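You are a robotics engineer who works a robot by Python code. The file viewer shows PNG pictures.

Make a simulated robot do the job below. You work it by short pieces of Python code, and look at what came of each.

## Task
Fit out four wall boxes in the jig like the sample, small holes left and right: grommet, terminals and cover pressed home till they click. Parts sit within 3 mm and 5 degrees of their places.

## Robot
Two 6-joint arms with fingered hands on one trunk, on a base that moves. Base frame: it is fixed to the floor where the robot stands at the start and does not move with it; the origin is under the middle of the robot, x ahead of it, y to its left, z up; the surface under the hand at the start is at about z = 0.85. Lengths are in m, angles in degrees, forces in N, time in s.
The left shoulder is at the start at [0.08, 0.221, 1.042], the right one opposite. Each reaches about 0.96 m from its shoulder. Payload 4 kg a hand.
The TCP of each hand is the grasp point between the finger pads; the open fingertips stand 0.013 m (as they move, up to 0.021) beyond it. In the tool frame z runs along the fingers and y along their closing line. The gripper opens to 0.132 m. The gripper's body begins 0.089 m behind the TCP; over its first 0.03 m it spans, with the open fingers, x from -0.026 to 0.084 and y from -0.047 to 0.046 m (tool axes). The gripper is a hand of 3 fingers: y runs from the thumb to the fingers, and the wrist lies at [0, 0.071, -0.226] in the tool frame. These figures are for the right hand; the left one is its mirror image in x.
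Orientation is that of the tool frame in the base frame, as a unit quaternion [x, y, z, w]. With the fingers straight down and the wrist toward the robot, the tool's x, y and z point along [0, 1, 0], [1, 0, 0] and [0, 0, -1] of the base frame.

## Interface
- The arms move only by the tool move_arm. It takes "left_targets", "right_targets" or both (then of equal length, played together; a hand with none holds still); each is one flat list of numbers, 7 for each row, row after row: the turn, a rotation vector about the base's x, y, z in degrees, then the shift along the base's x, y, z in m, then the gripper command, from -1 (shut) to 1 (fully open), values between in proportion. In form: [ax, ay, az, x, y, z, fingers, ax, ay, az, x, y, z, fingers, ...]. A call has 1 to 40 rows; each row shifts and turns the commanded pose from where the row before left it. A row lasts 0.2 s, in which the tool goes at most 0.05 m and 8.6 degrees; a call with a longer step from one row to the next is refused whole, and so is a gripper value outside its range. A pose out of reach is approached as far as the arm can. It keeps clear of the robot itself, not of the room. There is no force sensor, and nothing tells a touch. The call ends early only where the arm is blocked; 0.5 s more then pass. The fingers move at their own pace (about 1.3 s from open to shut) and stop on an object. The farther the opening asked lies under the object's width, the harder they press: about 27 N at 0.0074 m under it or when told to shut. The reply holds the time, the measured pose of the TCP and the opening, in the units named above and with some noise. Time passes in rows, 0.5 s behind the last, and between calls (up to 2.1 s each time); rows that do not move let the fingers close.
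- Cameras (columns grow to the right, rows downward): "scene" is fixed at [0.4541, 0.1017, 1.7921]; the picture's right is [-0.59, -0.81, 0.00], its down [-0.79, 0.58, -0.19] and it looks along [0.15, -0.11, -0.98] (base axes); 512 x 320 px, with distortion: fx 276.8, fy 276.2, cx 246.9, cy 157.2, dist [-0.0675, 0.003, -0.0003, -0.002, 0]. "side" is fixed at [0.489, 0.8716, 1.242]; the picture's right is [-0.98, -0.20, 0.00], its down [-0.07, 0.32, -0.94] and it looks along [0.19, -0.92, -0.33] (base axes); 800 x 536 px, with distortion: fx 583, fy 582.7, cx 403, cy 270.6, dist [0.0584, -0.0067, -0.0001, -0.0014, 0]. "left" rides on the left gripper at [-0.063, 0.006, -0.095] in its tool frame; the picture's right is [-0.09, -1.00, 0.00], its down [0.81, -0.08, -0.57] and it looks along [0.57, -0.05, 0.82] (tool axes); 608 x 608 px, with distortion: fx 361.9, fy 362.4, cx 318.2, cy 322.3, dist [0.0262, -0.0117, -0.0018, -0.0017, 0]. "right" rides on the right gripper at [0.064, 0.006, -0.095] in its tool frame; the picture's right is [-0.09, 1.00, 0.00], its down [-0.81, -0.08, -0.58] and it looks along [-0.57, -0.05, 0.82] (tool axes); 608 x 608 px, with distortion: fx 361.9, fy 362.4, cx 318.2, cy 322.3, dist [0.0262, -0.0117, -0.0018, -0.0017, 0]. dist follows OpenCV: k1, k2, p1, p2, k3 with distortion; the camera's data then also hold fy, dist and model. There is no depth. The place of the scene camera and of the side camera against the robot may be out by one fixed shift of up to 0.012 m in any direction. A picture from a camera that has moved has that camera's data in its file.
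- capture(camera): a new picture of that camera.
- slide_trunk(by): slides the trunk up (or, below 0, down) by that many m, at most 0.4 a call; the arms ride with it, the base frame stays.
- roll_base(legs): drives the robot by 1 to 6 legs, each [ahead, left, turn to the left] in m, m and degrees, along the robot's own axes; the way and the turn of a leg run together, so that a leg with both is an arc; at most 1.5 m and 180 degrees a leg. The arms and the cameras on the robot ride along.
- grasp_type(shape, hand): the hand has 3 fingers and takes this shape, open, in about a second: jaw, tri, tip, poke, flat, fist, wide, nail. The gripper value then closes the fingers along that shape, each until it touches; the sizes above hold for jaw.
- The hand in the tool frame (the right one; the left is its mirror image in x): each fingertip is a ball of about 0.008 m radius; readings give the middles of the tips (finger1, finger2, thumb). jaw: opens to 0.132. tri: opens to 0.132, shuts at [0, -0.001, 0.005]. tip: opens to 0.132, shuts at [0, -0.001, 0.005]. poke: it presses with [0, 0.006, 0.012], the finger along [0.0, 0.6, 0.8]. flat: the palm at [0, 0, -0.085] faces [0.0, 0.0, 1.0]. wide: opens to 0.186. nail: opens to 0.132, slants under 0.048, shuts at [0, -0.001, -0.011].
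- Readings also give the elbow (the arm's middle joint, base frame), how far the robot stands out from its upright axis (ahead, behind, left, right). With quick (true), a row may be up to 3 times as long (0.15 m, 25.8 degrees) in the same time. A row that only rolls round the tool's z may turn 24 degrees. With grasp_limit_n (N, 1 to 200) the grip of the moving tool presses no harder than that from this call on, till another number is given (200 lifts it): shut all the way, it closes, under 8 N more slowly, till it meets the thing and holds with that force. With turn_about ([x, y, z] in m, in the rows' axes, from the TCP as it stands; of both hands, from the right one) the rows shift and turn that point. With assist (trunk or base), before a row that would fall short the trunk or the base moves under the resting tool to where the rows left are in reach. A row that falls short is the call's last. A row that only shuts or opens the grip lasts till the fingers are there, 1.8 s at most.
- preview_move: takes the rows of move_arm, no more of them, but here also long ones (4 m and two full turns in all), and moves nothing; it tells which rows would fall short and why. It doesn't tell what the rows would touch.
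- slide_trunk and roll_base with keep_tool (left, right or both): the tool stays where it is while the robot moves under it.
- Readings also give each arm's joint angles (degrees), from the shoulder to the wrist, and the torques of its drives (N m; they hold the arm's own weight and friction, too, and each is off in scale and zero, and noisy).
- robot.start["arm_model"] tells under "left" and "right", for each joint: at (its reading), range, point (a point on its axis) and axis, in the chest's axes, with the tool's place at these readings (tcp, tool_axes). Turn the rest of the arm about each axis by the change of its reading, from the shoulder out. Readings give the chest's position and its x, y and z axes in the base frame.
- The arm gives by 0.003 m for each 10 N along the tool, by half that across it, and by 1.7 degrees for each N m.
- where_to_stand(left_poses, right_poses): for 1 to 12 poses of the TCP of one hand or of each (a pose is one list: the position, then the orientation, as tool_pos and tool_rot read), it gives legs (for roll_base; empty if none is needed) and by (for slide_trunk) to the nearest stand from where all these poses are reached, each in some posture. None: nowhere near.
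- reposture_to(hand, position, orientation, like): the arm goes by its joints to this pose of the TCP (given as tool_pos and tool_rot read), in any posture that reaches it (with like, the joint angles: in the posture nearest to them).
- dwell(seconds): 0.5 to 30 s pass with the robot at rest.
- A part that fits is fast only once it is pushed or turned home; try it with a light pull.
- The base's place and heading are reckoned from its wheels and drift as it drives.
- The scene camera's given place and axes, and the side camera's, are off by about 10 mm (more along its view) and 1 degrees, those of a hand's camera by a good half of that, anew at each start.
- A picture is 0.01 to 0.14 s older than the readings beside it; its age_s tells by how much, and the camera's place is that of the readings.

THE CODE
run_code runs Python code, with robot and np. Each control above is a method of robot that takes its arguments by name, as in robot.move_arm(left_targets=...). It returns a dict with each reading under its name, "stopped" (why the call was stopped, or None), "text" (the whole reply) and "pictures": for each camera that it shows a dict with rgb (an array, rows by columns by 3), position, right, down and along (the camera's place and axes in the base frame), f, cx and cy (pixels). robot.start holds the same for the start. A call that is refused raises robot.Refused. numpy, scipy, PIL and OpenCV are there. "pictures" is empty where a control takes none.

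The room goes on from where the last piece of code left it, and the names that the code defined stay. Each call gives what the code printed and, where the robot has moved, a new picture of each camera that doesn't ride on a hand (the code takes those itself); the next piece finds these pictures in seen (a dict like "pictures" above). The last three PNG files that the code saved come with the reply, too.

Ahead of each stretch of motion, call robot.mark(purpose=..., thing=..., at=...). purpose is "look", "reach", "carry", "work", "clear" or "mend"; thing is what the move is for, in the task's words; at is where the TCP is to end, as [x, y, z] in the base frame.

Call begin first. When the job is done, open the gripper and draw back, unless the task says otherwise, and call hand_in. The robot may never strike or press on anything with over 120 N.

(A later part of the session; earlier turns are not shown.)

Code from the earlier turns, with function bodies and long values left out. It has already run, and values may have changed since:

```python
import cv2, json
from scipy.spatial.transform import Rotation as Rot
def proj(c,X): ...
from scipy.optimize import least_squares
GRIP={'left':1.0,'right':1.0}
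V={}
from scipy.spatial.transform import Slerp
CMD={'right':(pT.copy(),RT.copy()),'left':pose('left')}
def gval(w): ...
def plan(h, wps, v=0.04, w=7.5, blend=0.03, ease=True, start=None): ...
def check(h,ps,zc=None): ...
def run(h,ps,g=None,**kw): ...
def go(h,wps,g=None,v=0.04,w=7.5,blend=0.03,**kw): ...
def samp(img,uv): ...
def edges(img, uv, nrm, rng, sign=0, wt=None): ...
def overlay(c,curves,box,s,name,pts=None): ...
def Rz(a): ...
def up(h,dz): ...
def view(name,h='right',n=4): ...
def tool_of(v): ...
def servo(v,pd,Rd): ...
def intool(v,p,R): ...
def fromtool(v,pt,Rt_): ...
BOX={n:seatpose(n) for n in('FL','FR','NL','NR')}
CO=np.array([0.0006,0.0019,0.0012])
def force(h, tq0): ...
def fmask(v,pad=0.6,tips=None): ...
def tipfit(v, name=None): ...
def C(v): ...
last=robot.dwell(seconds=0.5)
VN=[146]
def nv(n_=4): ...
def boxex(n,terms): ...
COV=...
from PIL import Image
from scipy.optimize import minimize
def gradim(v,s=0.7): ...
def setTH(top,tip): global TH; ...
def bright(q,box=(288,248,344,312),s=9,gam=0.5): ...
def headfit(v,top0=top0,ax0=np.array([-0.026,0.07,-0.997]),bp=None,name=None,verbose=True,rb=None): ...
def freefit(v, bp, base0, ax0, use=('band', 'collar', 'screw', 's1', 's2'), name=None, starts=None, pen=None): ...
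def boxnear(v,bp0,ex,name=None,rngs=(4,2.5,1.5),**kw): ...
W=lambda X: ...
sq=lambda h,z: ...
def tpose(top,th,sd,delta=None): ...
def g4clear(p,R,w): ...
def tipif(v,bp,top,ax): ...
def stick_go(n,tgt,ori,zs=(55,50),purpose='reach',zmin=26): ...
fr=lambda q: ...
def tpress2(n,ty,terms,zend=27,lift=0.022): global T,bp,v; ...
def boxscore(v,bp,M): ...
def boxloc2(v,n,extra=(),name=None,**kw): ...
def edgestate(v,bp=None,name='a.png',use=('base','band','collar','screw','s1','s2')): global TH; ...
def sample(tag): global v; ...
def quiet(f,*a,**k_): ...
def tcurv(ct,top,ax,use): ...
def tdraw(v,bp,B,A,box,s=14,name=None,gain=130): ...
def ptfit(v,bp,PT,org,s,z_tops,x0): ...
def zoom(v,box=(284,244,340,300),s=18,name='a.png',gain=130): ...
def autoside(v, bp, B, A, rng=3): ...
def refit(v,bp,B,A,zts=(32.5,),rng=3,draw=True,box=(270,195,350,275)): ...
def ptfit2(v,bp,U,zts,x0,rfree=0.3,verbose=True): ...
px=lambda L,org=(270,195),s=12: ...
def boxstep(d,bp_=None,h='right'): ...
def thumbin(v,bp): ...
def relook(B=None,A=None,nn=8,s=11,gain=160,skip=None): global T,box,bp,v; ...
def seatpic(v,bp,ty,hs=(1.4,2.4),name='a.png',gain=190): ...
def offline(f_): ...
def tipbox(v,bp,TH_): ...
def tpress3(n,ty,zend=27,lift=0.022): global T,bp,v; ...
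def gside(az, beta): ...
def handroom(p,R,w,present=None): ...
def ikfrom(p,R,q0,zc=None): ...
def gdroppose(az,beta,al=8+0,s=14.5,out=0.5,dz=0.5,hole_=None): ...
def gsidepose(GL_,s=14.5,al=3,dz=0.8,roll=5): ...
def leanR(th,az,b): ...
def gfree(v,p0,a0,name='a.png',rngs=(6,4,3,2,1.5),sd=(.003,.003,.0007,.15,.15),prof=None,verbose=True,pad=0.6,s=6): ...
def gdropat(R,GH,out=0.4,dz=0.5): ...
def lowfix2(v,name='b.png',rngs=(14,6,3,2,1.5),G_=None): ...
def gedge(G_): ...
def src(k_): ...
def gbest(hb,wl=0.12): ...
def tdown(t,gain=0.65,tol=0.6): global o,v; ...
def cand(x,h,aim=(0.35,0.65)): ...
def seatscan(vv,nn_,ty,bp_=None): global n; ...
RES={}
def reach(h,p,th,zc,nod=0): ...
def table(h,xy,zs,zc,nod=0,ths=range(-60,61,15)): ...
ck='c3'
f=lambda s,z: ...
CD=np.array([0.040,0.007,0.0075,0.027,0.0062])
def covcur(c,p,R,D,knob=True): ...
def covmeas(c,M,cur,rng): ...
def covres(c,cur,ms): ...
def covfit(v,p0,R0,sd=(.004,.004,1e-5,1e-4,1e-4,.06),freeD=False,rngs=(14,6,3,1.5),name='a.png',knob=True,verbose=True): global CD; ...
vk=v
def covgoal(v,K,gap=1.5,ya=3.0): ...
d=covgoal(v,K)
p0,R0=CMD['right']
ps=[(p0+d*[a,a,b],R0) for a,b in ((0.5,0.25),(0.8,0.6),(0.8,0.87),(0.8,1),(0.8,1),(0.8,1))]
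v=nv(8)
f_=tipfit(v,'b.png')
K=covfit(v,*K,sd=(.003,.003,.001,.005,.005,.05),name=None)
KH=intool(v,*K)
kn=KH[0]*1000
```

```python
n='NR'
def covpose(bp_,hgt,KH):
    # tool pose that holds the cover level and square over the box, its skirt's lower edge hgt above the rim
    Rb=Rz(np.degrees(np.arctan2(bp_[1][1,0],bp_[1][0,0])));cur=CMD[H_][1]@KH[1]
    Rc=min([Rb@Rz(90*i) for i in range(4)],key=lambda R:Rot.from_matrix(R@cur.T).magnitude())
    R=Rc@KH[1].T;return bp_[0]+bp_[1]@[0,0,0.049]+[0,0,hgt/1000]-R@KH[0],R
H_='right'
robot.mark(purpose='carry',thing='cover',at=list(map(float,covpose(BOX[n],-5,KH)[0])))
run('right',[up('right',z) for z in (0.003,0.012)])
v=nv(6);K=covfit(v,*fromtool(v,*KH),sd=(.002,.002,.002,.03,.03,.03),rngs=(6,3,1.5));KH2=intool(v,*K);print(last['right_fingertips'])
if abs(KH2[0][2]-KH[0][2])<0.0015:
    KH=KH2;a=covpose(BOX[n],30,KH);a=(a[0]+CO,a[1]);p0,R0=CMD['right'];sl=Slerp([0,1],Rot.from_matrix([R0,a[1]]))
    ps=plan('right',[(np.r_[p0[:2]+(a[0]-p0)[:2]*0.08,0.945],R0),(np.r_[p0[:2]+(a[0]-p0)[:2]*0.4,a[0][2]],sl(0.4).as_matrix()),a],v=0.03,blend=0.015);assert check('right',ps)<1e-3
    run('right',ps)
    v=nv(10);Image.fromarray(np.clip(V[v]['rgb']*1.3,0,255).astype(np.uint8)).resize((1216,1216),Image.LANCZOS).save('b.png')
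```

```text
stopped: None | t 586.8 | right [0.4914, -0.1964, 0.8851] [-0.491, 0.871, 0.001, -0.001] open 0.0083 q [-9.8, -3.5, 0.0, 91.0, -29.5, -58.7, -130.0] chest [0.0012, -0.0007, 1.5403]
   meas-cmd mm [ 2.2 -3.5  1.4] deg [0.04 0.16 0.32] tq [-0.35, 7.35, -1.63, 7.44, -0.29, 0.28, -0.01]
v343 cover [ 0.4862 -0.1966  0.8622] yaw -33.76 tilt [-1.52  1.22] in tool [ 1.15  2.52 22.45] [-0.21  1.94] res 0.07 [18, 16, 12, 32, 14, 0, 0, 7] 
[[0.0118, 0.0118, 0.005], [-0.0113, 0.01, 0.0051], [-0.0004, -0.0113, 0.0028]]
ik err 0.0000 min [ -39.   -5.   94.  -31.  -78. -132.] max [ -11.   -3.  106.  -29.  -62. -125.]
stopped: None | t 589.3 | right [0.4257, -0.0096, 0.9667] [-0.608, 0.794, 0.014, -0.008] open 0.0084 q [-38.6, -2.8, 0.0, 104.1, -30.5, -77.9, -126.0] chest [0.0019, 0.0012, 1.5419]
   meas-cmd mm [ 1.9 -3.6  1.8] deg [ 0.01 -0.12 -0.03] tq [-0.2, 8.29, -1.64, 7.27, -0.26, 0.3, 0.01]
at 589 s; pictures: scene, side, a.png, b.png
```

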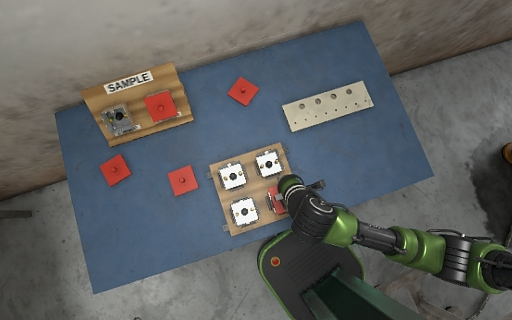

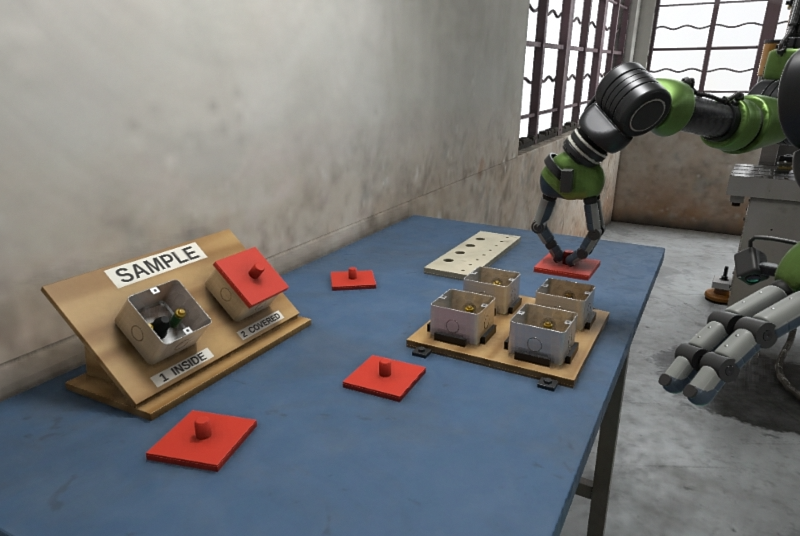

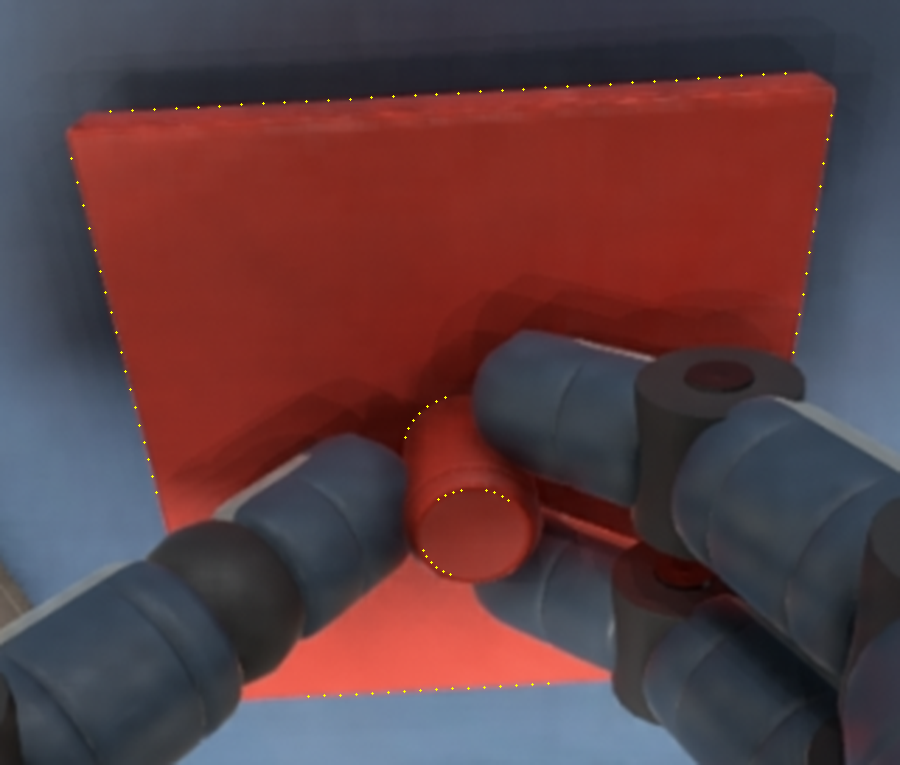

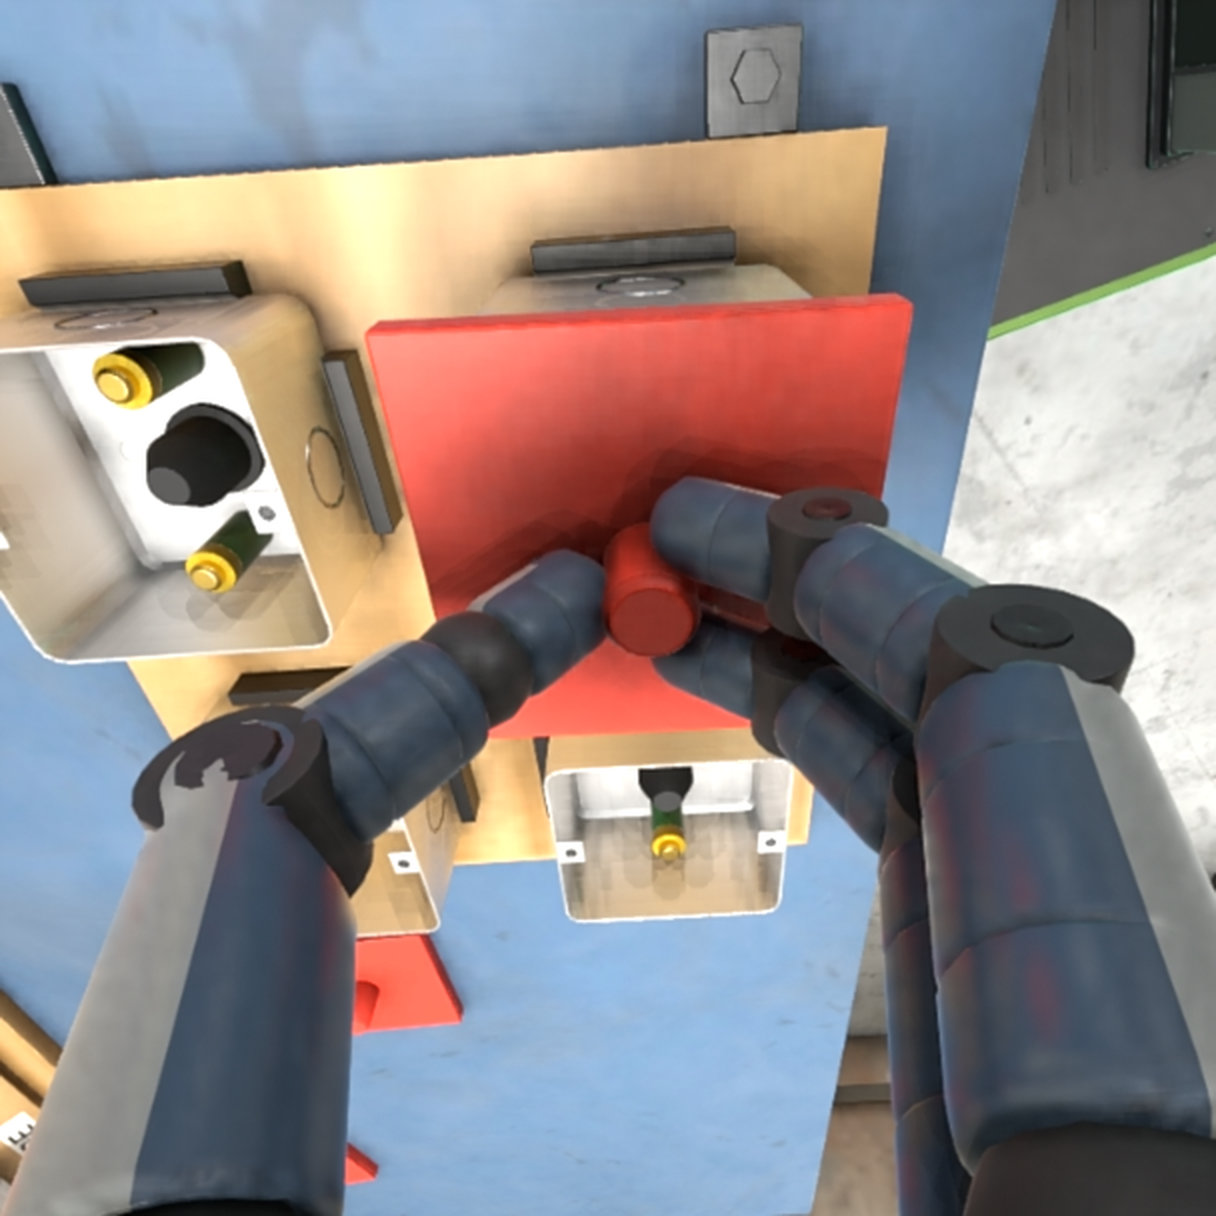

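```python
vh=v
def boxin(vv,nn_,**kw):
    global n
    keep=n;n=nn_
    try: return boxloc2(vv,nn_,boxex(nn_,(25,-25)),kw.pop('name',None),skip=('hL','hR','hC'),**kw)
    finally: n=keep
b1=boxin(vk,'FR');b2=boxin(vh,'FR')
def wallcur(c,p,R,W):
    # W: ring height, ring radius, outer half width, corner radius, foot height
    cc=R.T@(c['position']-p);out=[];an=np.radians(np.arange(0,360,6.))
    for d in ([1,0],[0,1],[-1,0],[0,-1]):
        d=np.array(d+[0.]);w=np.array([-d[1],d[0],0])
        if cc@d>W[2]+0.008:
            out.append(('ring',d*W[2]+np.cos(an)[:,None]*w*W[1]+(W[0]+np.sin(an)*W[1])[:,None]*[0,0,1],np.cos(an)[:,None]*w+np.sin(an)[:,None]*[0,0,1]))
            s=np.r_[np.linspace(-.032,-.024,7),np.linspace(.024,.032,7)];out.append(('foot',d*W[2]+s[:,None]*w+[0,0,W[4]],np.tile([0,0,-1.],(len(s),1))))
    zs=np.linspace(0.003,0.046,20)
    for sx in (1,-1):
        for sy in (1,-1):
            q=np.array([sx,sy,0])*(W[2]-W[3]);e=(cc-q)[:2];a0=np.arctan2(e[1],e[0]);da=np.arccos(W[3]/np.hypot(*e))
            for sg in (1,-1):
                d=np.array([np.cos(a0+sg*da),np.sin(a0+sg*da),0])
                if d[0]*sx>=0 and d[1]*sy>=0: out.append(('corner',q+d*W[3]+zs[:,None]*[0,0,1],np.tile(d,(len(zs),1))))
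    return [(nm,p+X@R.T,d@R.T) for nm,X,d in out]
WD=np.array([0.025,0.010,0.0375,0.0055,0.0])
W_=Image.new('RGB',(1500,750))
for i,(vv,b_) in enumerate(((vk,b1),(vh,b2))):
    c=C(vv);cur=wallcur(c,*b_,WD);uv=np.concatenate([proj(c,X) for _,X,_ in cur]);m=((uv.min(0)+uv.max(0))/2).astype(int);m=np.clip(m,110,498)
    cg=dict(c);cg['rgb']=c['rgb']*1.2;W_.paste(overlay(cg,[uv],np.r_[m-107,m+107],3.5,None),(750*i,0))
W_.save('a.png')
```

```text
v340 FR box moved (box axes) [ 0.   1.7 -0.5] yaw 0.04 tilt [-0.15  0.04] score 2426
v344 FR box moved (box axes) [-0.48  0.76 -0.34] yaw -0.13 tilt [-0.02  0.06] score 2113
at 589 s; pictures: a.png
```

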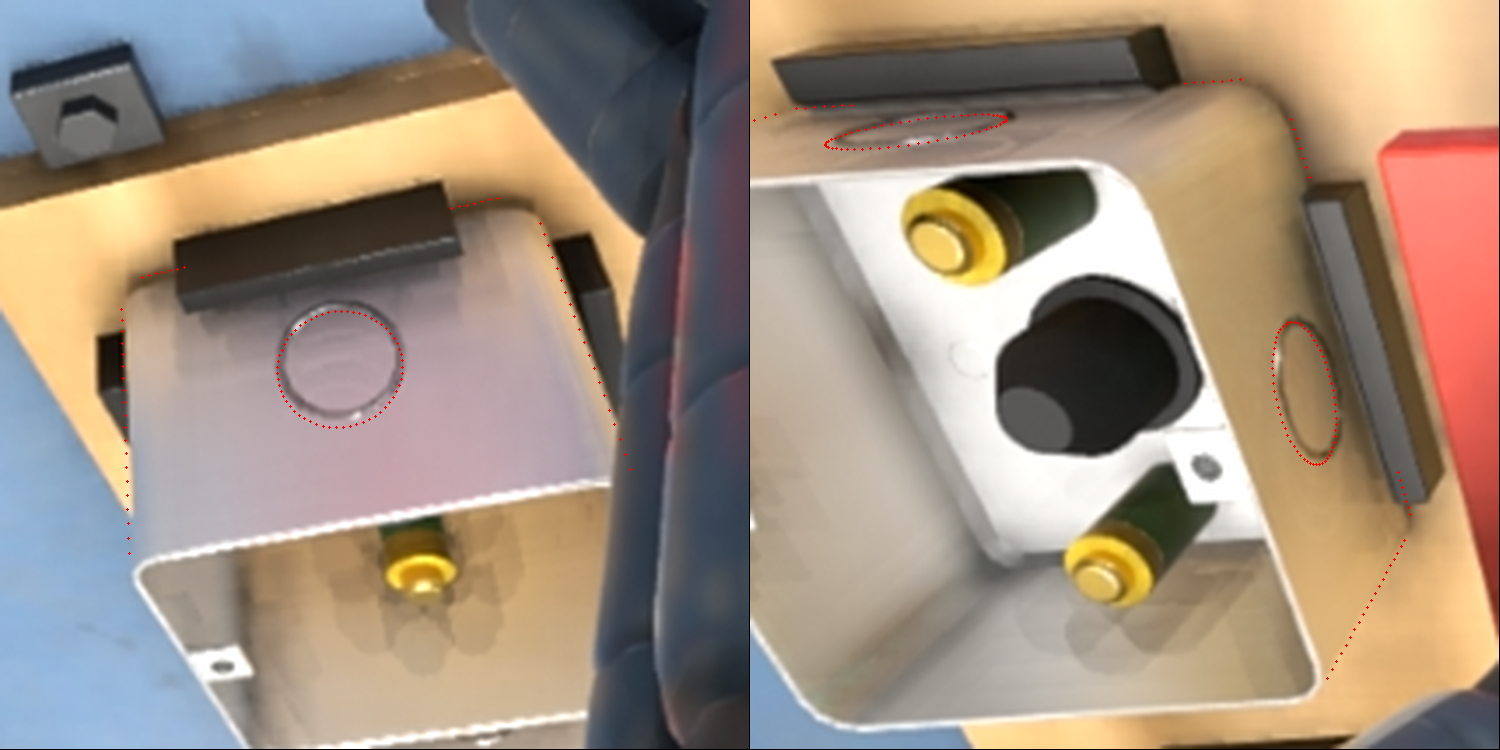

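```python
def wallvis(c,cur,M):
    ok=[]
    for nm,X,d in cur:
        uv=proj(c,X);iu=np.clip(uv.round().astype(int),0,607);ok.append((uv>5).all(1)&(uv<602).all(1)&(M[iu[:,1],iu[:,0]]==0))
    return ok
def wallscore(c,cur,OK,gxy,det=False):
    tot={}
    for (nm,X,d),ok in zip(cur,OK):
        if not ok.any(): continue
        uv=proj(c,X);tn=np.gradient(uv,axis=0);nr=np.c_[tn[:,1],-tn[:,0]];nr/=np.linalg.norm(nr,axis=1,keepdims=True)+1e-9;uv=np.clip(uv[ok],3,604);nr=nr[ok]
        if nm=='ring': g=np.linalg.norm(samp(c['rgb'],uv)-0.5*(samp(c['rgb'],uv+1.6*nr)+samp(c['rgb'],uv-1.6*nr)),axis=1);s=np.log1p(g/8).sum()
        else: g=np.linalg.norm(samp(gxy[0],uv)*nr[:,:1]+samp(gxy[1],uv)*nr[:,1:],axis=1);s=np.log1p(g/5).sum()
        tot[nm]=tot.get(nm,0)+s
    return tot if det else sum(tot.values())
def covmask(v,K,pad=3):
    M=fmask(v,1.5)
    if K is not None:
        X=np.array([[a*CD[0],b*CD[0],z] for a in (1,-1) for b in (1,-1) for z in (0,CD[1])]);cv2.fillConvexPoly(M,cv2.convexHull(proj(C(v),K[0]+X@K[1].T).round().astype(np.int32)),1)
    return cv2.dilate(M,np.ones((2*pad+1,)*2,np.uint8))
b3=boxin('v339','NR');b4=boxin('v335','NR')
for vv,b_ in ((vk,b1),(vh,b2),('v339',b3),('v335',b4),('v293',RES['v293']),('v265',RES['v265'])):
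    c=C(vv);M=covmask(vv,None);g=gradim(vv);OK=wallvis(c,wallcur(c,*b_,WD),M);S=np.array([.001,.0003,.0003,.001,.001])
    f=lambda y:-wallscore(c,wallcur(c,*b_,WD+y*S),OK,g)+0.5*(y[2]**2+y[3]**2)*0.5
    r=min([minimize(lambda y:f(y),np.array([z0,0,0,0,0.]),method='Nelder-Mead',options=dict(initial_simplex=np.r_[[np.zeros(5)],np.eye(5)*0.7]+[z0,0,0,0,0],xatol=0.02,fatol=0.02)) for z0 in (-2,-1,0)],key=lambda r:r.fun)
    print(vv,((WD+r.x*S)*1000).round(2),{k_:round(s_) for k_,s_ in wallscore(c,wallcur(c,*b_,WD+r.x*S),OK,g,True).items()})
```

```text
v339 NR box moved (box axes) [0.01 0.08 0.65] yaw 0.00 tilt [0.04 0.18] score 2279
v335 NR box moved (box axes) [0.24 0.1  0.36] yaw -0.09 tilt [-0.    0.04] score 1946
v340 [22.61  9.75 37.1   5.3  -1.37] {'ring': 111, 'foot': 19, 'corner': 37}
v344 [23.09  9.65 37.64  6.85  3.15] {'ring': 182, 'foot': 38, 'corner': 14}
v339 [23.28  9.49 37.57  6.52  3.4 ] {'ring': 161, 'foot': 42, 'corner': 27}
v335 [22.89  9.63 37.14  5.43  2.34] {'ring': 109, 'foot': 25, 'corner': 70}
v293 [22.56  9.65 37.53  6.36  2.6 ] {'ring': 156, 'foot': 41, 'corner': 33}
v265 [22.72  9.63 37.42  7.19  2.3 ] {'ring': 145, 'foot': 43, 'corner': 19}
at 589 s; pictures: none, as the robot has not moved
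```

```python
import inspect
WD=np.array([0.0229,0.00962,0.0375,0.0064,0.0027])
v=nv(6)
K=covfit(v,*fromtool(v,*KH),sd=(.002,.002,.002,.03,.03,.03),rngs=(6,3,1.5),name='a.png');KH2=intool(v,*K)
print(KH[0]*1000,KH2[0]*1000)
from PIL import Image
Image.fromarray(C(v)['rgb'].astype(np.uint8)).resize((1000,1000)).save('b.png')
for k in BOX: print(k,BOX[k][0],np.degrees(np.arctan2(BOX[k][1][1,0],BOX[k][1][0,0])))
```

```text
v345 cover [ 0.4205 -0.0107  0.9422] yaw -17.69 tilt [ 0.55 -0.18] in tool [ 0.98  2.56 22.42] [-0.18  1.19] res 0.10 [17, 16, 12, 32, 16, 0, 0, 7] 
[ 1.1461  2.5163 22.4517] [ 0.9844  2.564  22.4214]
FL [0.5712 0.0783 0.8623] -16.61089296049032
FR [ 0.5344 -0.0432  0.8623] -16.647096894045056
NL [0.4557 0.1101 0.8623] -17.527709895078804
NR [ 0.4197 -0.0081  0.8623] -17.684181683135957
at 589 s; pictures: a.png, b.png
```

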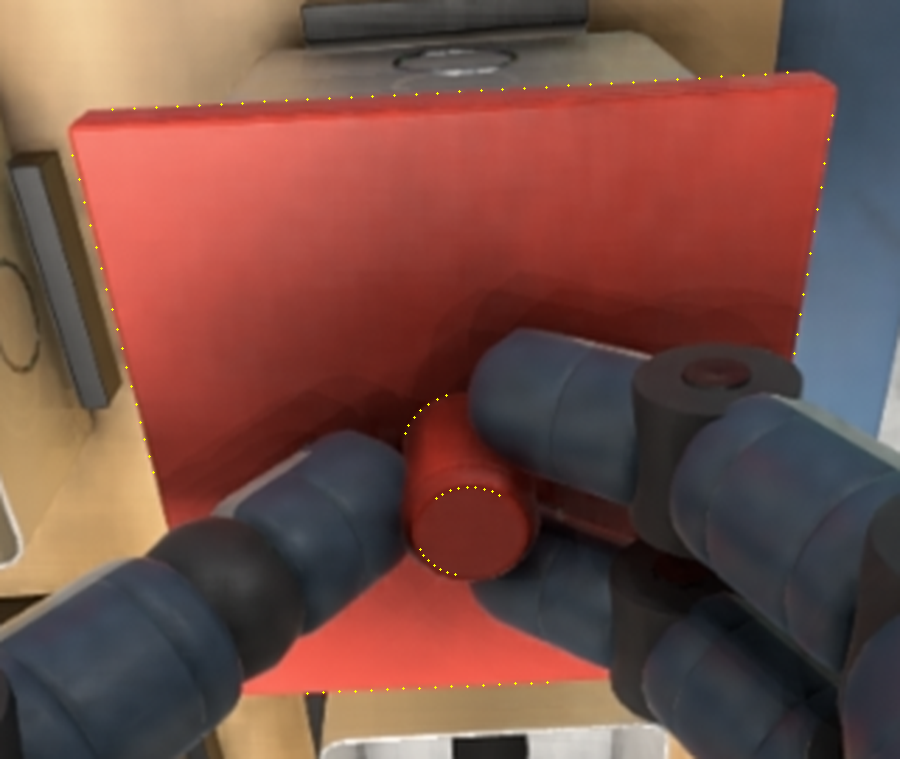

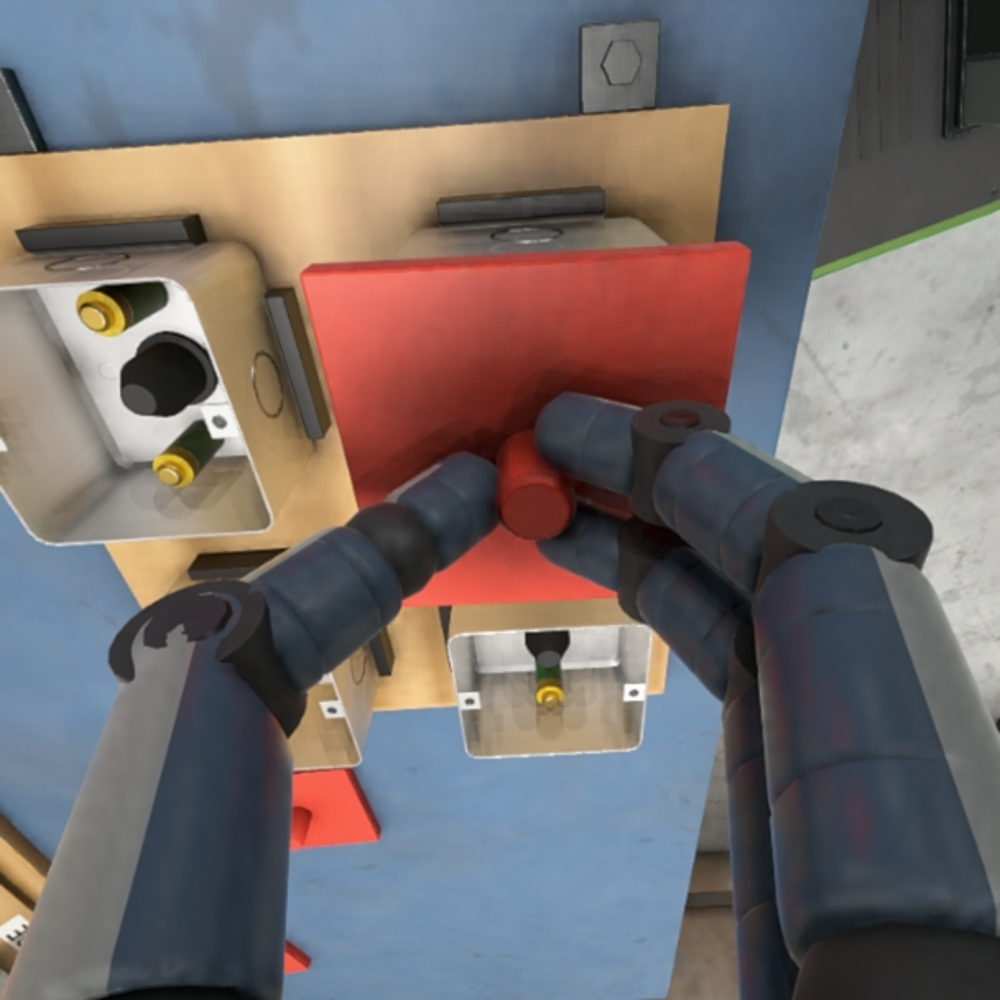

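```python
from scipy.optimize import minimize
def wallfit(v,bp0,K,name='a.png',sd=(3,3,0.5,2),verbose=True,grid=True):
    c=C(v);M=covmask(v,K);g=gradim(v);OK=wallvis(c,wallcur(c,*bp0,WD),M)
    mk=lambda x:(bp0[0]+bp0[1]@x[:3]/1000,bp0[1]@Rz(x[3]))
    ncur=[nm for nm,_,_ in wallcur(c,*bp0,WD)]
    def f(x):
        cur=wallcur(c,*mk(x),WD)
        if [q[0] for q in cur]!=ncur: return 1e3
        return -wallscore(c,cur,OK,g)+0.5*np.sum((x/np.array(sd))**2)
    st=[np.array([a,b,0,y]) for a in np.arange(-3,3.1,.5) for b in np.arange(-3,3.1,.5) for y in (-1.5,0,1.5)] if grid else [np.zeros(4)]
    st=sorted(st,key=f)[:6]
    rs=sorted([minimize(f,x,method='Nelder-Mead',options=dict(initial_simplex=x+np.vstack([np.zeros(4),np.eye(4)*0.3]),xatol=.01,fatol=.01)) for x in st],key=lambda r:r.fun)
    x=rs[0].x;bp=mk(x);cur=wallcur(c,*bp,WD)
    if verbose: print(v,'wall fit',x.round(2),{k:round(s_,1) for k,s_ in wallscore(c,cur,OK,g,True).items()},[(r.x.round(1).tolist(),round(r.fun,1)) for r in rs[1:4]])
    if name:
        uv=np.concatenate([proj(c,X)[ok] for (nm,X,d),ok in zip(cur,OK)]);lo=np.maximum(uv.min(0).astype(int)-15,0);hi=np.minimum(uv.max(0).astype(int)+15,608)
        overlay(c,[(uv,'yellow')],np.r_[lo,hi],1100/(hi-lo).max(),name)
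    return bp
KH=KH2
bFR=boxin(v,'FR');bNL=boxin(v,'NL')
print(bFR[0],bNL[0])
bp=wallfit(v,BOX['NR'],K,'a.png',sd=(3,3,1.5,2))
b2=wallfit(v,bFR,K,'b.png',sd=(3,3,1.5,2))
def rel(K,bp):
    d=bp[1].T@(K[0]-bp[0])*1000-[0,0,49];Rr=bp[1].T@K[1];y=(np.degrees(np.arctan2(Rr[1,0],Rr[0,0]))+45)%90-45
    print('cover vs box',d.round(2),'yaw %.2f'%y,'tilt',np.degrees(Rr[:2,2]).round(2));return d,y
rel(K,bp)
```

```text
v345 FR box moved (box axes) [-0.5   0.74 -0.31] yaw -0.14 tilt [-0.02  0.06] score 2116
v345 NL box moved (box axes) [-0.57  0.41 -0.05] yaw -0.08 tilt [-0.03  0.11] score 3694
[ 0.5341 -0.0423  0.862 ] [0.4553 0.1107 0.8623]
v345 wall fit [-0.56  0.82 -1.47  0.06] {'ring': np.float32(87.3), 'foot': np.float64(26.3), 'corner': np.float64(34.3)} [([-0.6, 0.8, -1.5, 0.1], np.float64(-147.4)), ([-0.6, 0.8, -1.5, 0.1], np.float64(-147.4)), ([-0.6, 0.8, -1.5, 0.1], np.float64(-147.4))]
v345 wall fit [-0.01 -0.18  0.25 -0.08] {'ring': np.float32(189.4), 'foot': np.float64(39.2), 'corner': np.float64(14.0)} [([-0.0, -0.2, 0.2, -0.1], np.float64(-242.6)), ([-0.0, -0.2, 0.2, -0.1], np.float64(-242.6)), ([-0.0, -0.2, 0.2, -0.1], np.float64(-242.5))]
cover vs box [ 2.09 -3.08 32.3 ] yaw -0.07 tilt [ 0.58 -0.01]
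at 589 s; pictures: a.png, b.png
```

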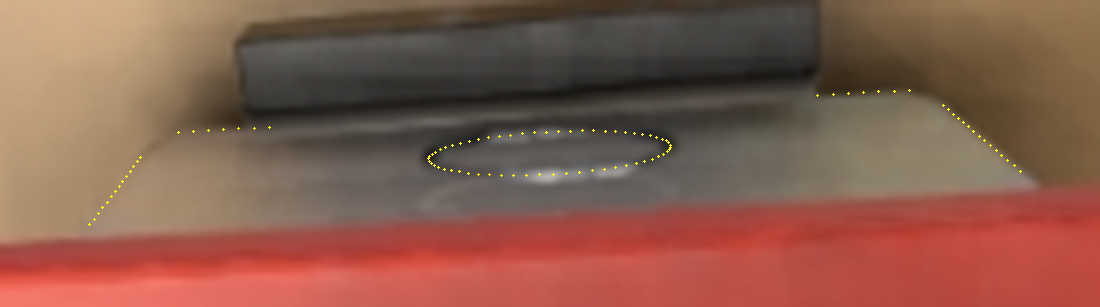

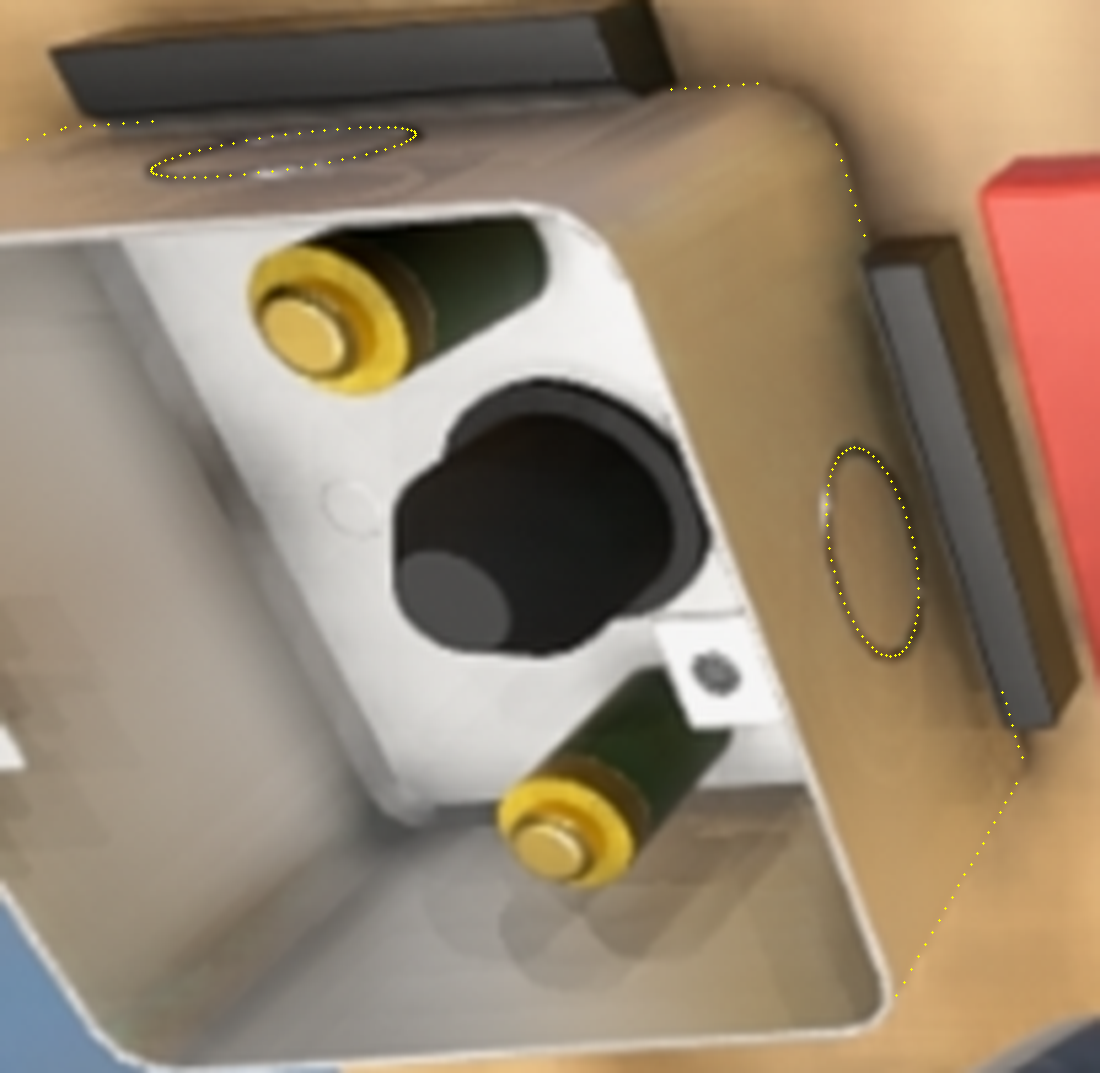

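```python
bp=wallfit(v,(BOX['NR'][0]+[0,0,-0.00025],BOX['NR'][1]),K,None,sd=(3,3,0.05,2));rel(K,bp)
T=servo(v,*covpose(bp,4,KH));print(T[0],T[0]-CMD['right'][0])
```

```text
v345 wall fit [-0.42  0.64 -0.   -0.07] {'ring': np.float32(86.5), 'foot': np.float64(26.3), 'corner': np.float64(34.2)} [([-0.4, 0.6, -0.0, -0.1], np.float64(-146.9)), ([-0.4, 0.6, -0.0, -0.1], np.float64(-146.9)), ([-0.4, 0.6, -0.0, -0.1], np.float64(-146.9))]
cover vs box [ 1.95 -2.89 31.08] yaw 0.06 tilt [ 0.58 -0.01]
[ 0.4226 -0.0026  0.9378] [-0.0012  0.0034 -0.027 ]
at 589 s; pictures: none, as the robot has not moved
```

```python
def covlook(hgt_=None,bp0=None,nb=(),h=None,name='a.png',refit=True):
    global K,KH,bp,v
    h=h or H_
    if h=='right': v=nv(6)
    else: v='L%d'%VN[0];VN[0]+=1;view(v,'left',6)
    K=covfit(v,*fromtool(v,*KH),sd=(.002,.002,.002,.03,.03,.03),rngs=(6,3,1.5),name='b.png');KH=intool(v,*K)
    b0=bp0 or BOX[n];dz=[]
    for q in nb: dz.append(boxin(v,q)[0]-BOX[q][0])
    d=np.mean(dz,0) if nb else np.zeros(3)
    bp=wallfit(v,(b0[0]+[0,0,d[2]],b0[1]),K,name,sd=(3,3,0.05 if nb else 1.0,2));return rel(K,bp)
robot.mark(purpose='carry',thing='cover',at=T[0].tolist())
go('right',[T],v=0.012)
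covlook(nb=('FR','NL'))
```

```text
ik err 0.0000 min [ -40.   -3.   99.  -32.  -77. -125.] max [ -39.   -3.  102.  -31.  -74. -122.]
stopped: None | t 590.6 | right [0.4252, -0.0072, 0.9388] [-0.608, 0.794, 0.01, -0.009] open 0.0084 q [-39.3, -2.8, 0.0, 99.5, -31.7, -74.3, -123.1] chest [0.0019, 0.0012, 1.5419]
   meas-cmd mm [ 2.6 -4.6  1. ] deg [-0.24  0.24  0.03] tq [-0.84, 7.33, -1.14, 6.87, -0.45, 0.46, 0.06]
v346 cover [ 0.4211 -0.01    0.9156] yaw -17.70 tilt [0.4  0.16] in tool [ 0.98  2.6  22.45] [-0.2   1.18] res 0.10 [18, 16, 12, 32, 15, 0, 0, 6] 
v346 FR box moved (box axes) [ 1.41 -0.96 -0.13] yaw 0.03 tilt [0.02 0.01] score 1556
v346 NL box moved (box axes) [ 1.19 -1.71  0.34] yaw -0.04 tilt [0.06 0.29] score 3756
v346 wall fit [ 1.42 -1.24  0.   -0.21] {'ring': np.float32(34.5), 'foot': np.float64(26.4), 'corner': np.float64(12.5)} [([1.4, -1.2, 0.0, -0.2], np.float64(-73.2)), ([1.3, -1.8, -0.0, -1.8], np.float64(-70.5)), ([1.3, -1.8, -0.0, -1.9], np.float64(-70.5))]
cover vs box [ 0.51 -0.21  4.18] yaw 0.20 tilt [0.33 0.28]
at 591 s; pictures: scene, side, b.png, a.png
```

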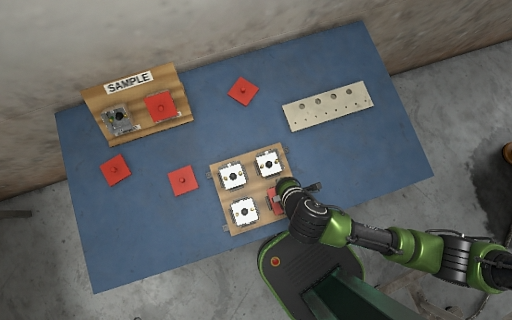

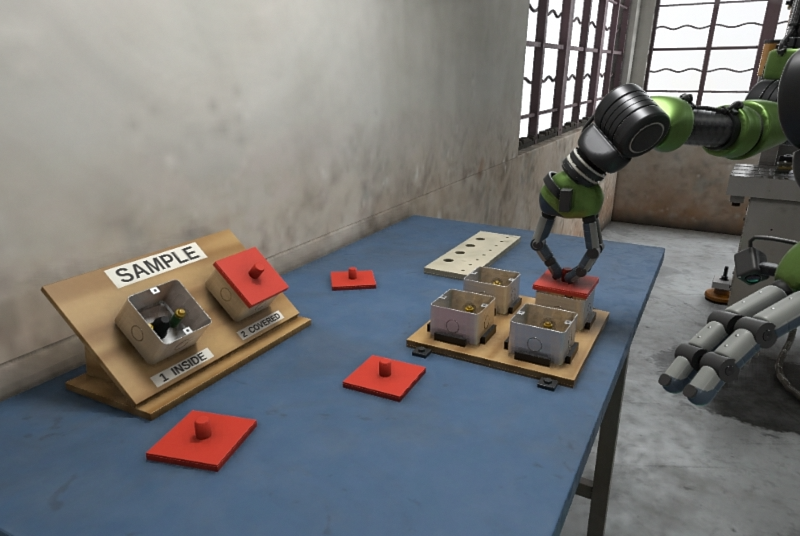

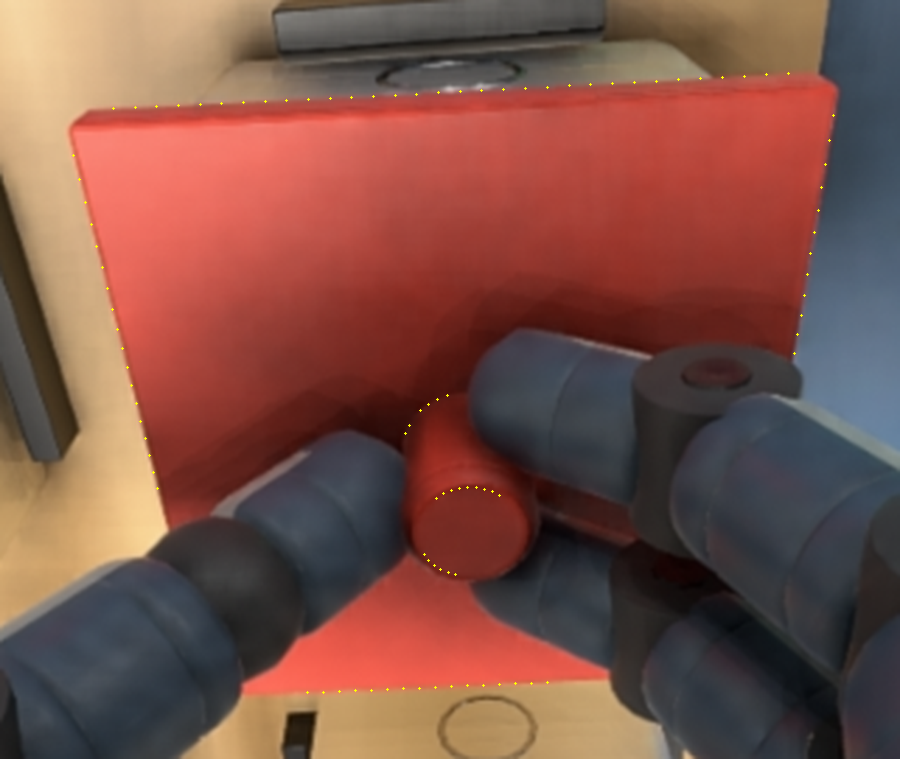

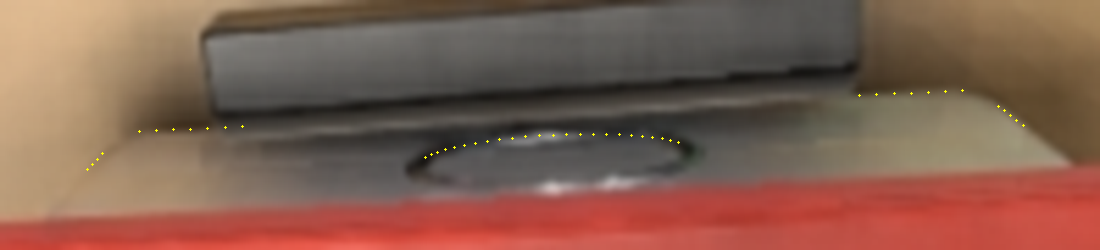

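```python
tq0=np.array(last['right_joint torques'])
T=servo(v,*covpose(bp,-5.0,KH));print(T[0]-CMD['right'][0])
robot.mark(purpose='carry',thing='cover',at=T[0].tolist())
go('right',[T],v=0.004)
print('F',force('right',tq0).round(1))
covlook(nb=('FR','NL'))
```

```text
[-0.0006  0.0003 -0.0092]
ik err 0.0000 min [ -40.   -3.   98.  -33.  -74. -122.] max [ -40.   -3.   99.  -32.  -73. -120.]
stopped: None | t 591.8 | right [0.4244, -0.0072, 0.931] [-0.609, 0.793, 0.012, -0.005] open 0.0084 q [-39.3, -3.1, 0.0, 98.3, -31.9, -72.7, -122.0] chest [0.0019, 0.0012, 1.5419]
   meas-cmd mm [ 2.4 -4.9  2.3] deg [0.06 0.41 0.39] tq [-0.81, 7.53, -1.24, 6.39, -0.42, 0.27, -0.06]
F [-0.8 -0.3  1.3]
v347 cover [ 0.4207 -0.0078  0.9062] yaw -17.70 tilt [ 0.17 -0.63] in tool [ 0.94  2.61 22.38] [0.13 1.02] res 0.13 [18, 16, 12, 32, 15, 0, 0, 6] 
v347 FR box moved (box axes) [0.41 0.38 0.  ] yaw 0.03 tilt [0.02 0.01] score 1191
v347 NL box moved (box axes) [ 0.69  0.1  -0.31] yaw 0.04 tilt [0.05 0.25] score 3813
v347 wall fit [ 0.89  0.58 -0.    0.  ] {'ring': np.float32(45.9), 'foot': np.float64(28.3), 'corner': np.float64(16.9)} [([0.9, 0.6, -0.0, 0.0], np.float64(-91.0)), ([0.9, 0.6, 0.0, -0.0], np.float64(-91.0)), ([1.5, -0.1, -0.0, -1.4], np.float64(-82.1))]
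cover vs box [ 0.01 -0.03 -4.94] yaw -0.02 tilt [ 0.35 -0.55]
at 592 s; pictures: scene, side, b.png, a.png
```

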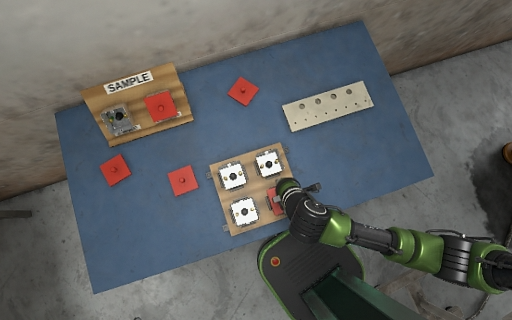

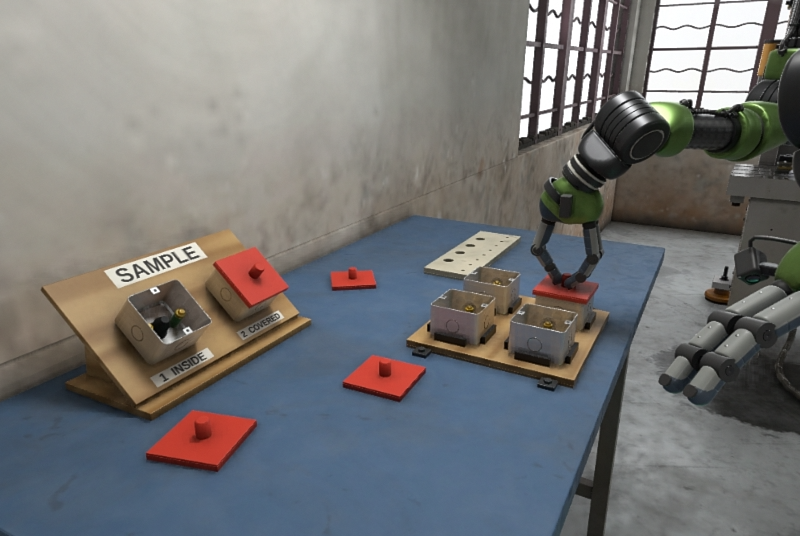

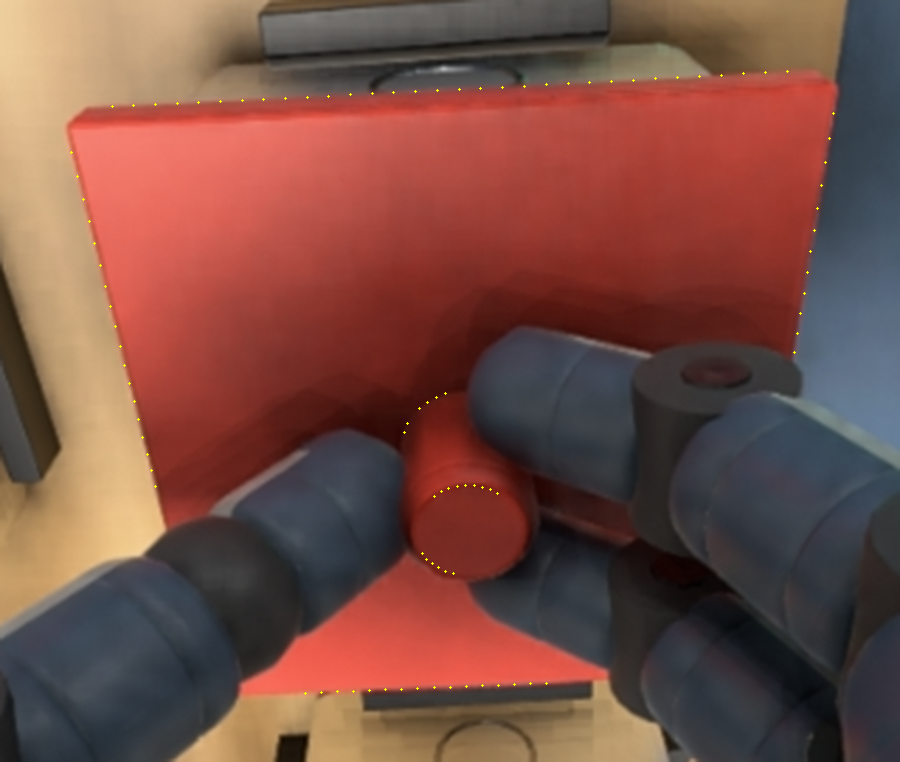

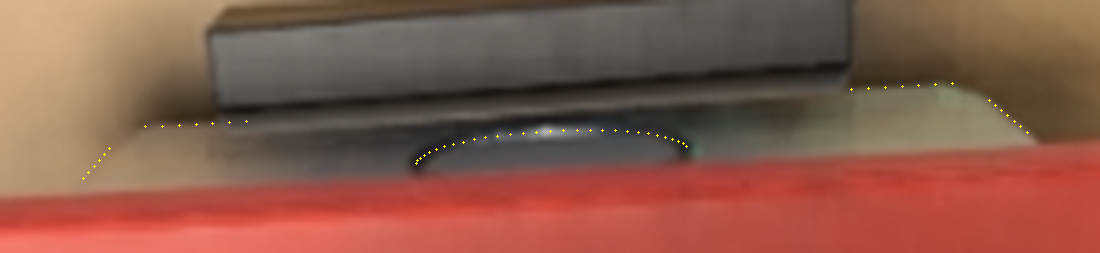

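```python
p0,R0_=CMD['right']
T=(p0+[0,0,-0.012],R0_)
robot.mark(purpose='work',thing='cover',at=(p0+[0,0,-0.002]).tolist())
go('right',[T],v=0.004)
print('F',force('right',tq0).round(1))
covlook(nb=('FR','NL'))
```

```text
ik err 0.0000 min [ -40.   -3.   95.  -33.  -73. -120.] max [ -40.   -3.   97.  -33.  -71. -119.]
stopped: None | t 593.1 | right [0.4247, -0.0064, 0.9286] [-0.608, 0.794, 0.008, -0.002] open 0.0091 q [-39.5, -2.9, 0.0, 97.4, -32.5, -72.0, -121.4] chest [-0.0005, 0.0008, 1.5419]
   meas-cmd mm [ 2.7 -4.1 11.9] deg [-0.1  -0.14  0.23] tq [-2.12, 0.44, -1.23, -2.46, 1.89, 0.14, 0.45]
F [-3.  -5.8 27.1]
v348 cover [ 0.42   -0.0092  0.9068] yaw -17.65 tilt [ 0.53 -0.17] in tool [ 1.25  2.96 21.55] [-0.45  0.27] res 0.10 [17, 15, 12, 32, 12, 0, 0, 7] 
v348 FR box moved (box axes) [ 1.53 -0.   -0.  ] yaw -0.10 tilt [0. 0.] score 1028
v348 NL box moved (box axes) [ 0.61 -1.7   1.78] yaw -0.07 tilt [0.04 0.17] score 3818
v348 wall fit [ 0.44 -1.11 -0.   -0.1 ] {'ring': np.float32(20.4), 'foot': np.float64(27.3), 'corner': np.float64(7.9)} [([0.5, -1.1, -0.0, 0.0], np.float64(-55.4)), ([0.6, -1.1, -0.0, 0.0], np.float64(-55.4)), ([1.0, -1.9, -0.0, -1.5], np.float64(-53.7))]
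cover vs box [ 0.15  0.07 -5.38] yaw 0.14 tilt [ 0.55 -0.  ]
at 593 s; pictures: scene, side, b.png, a.png
```

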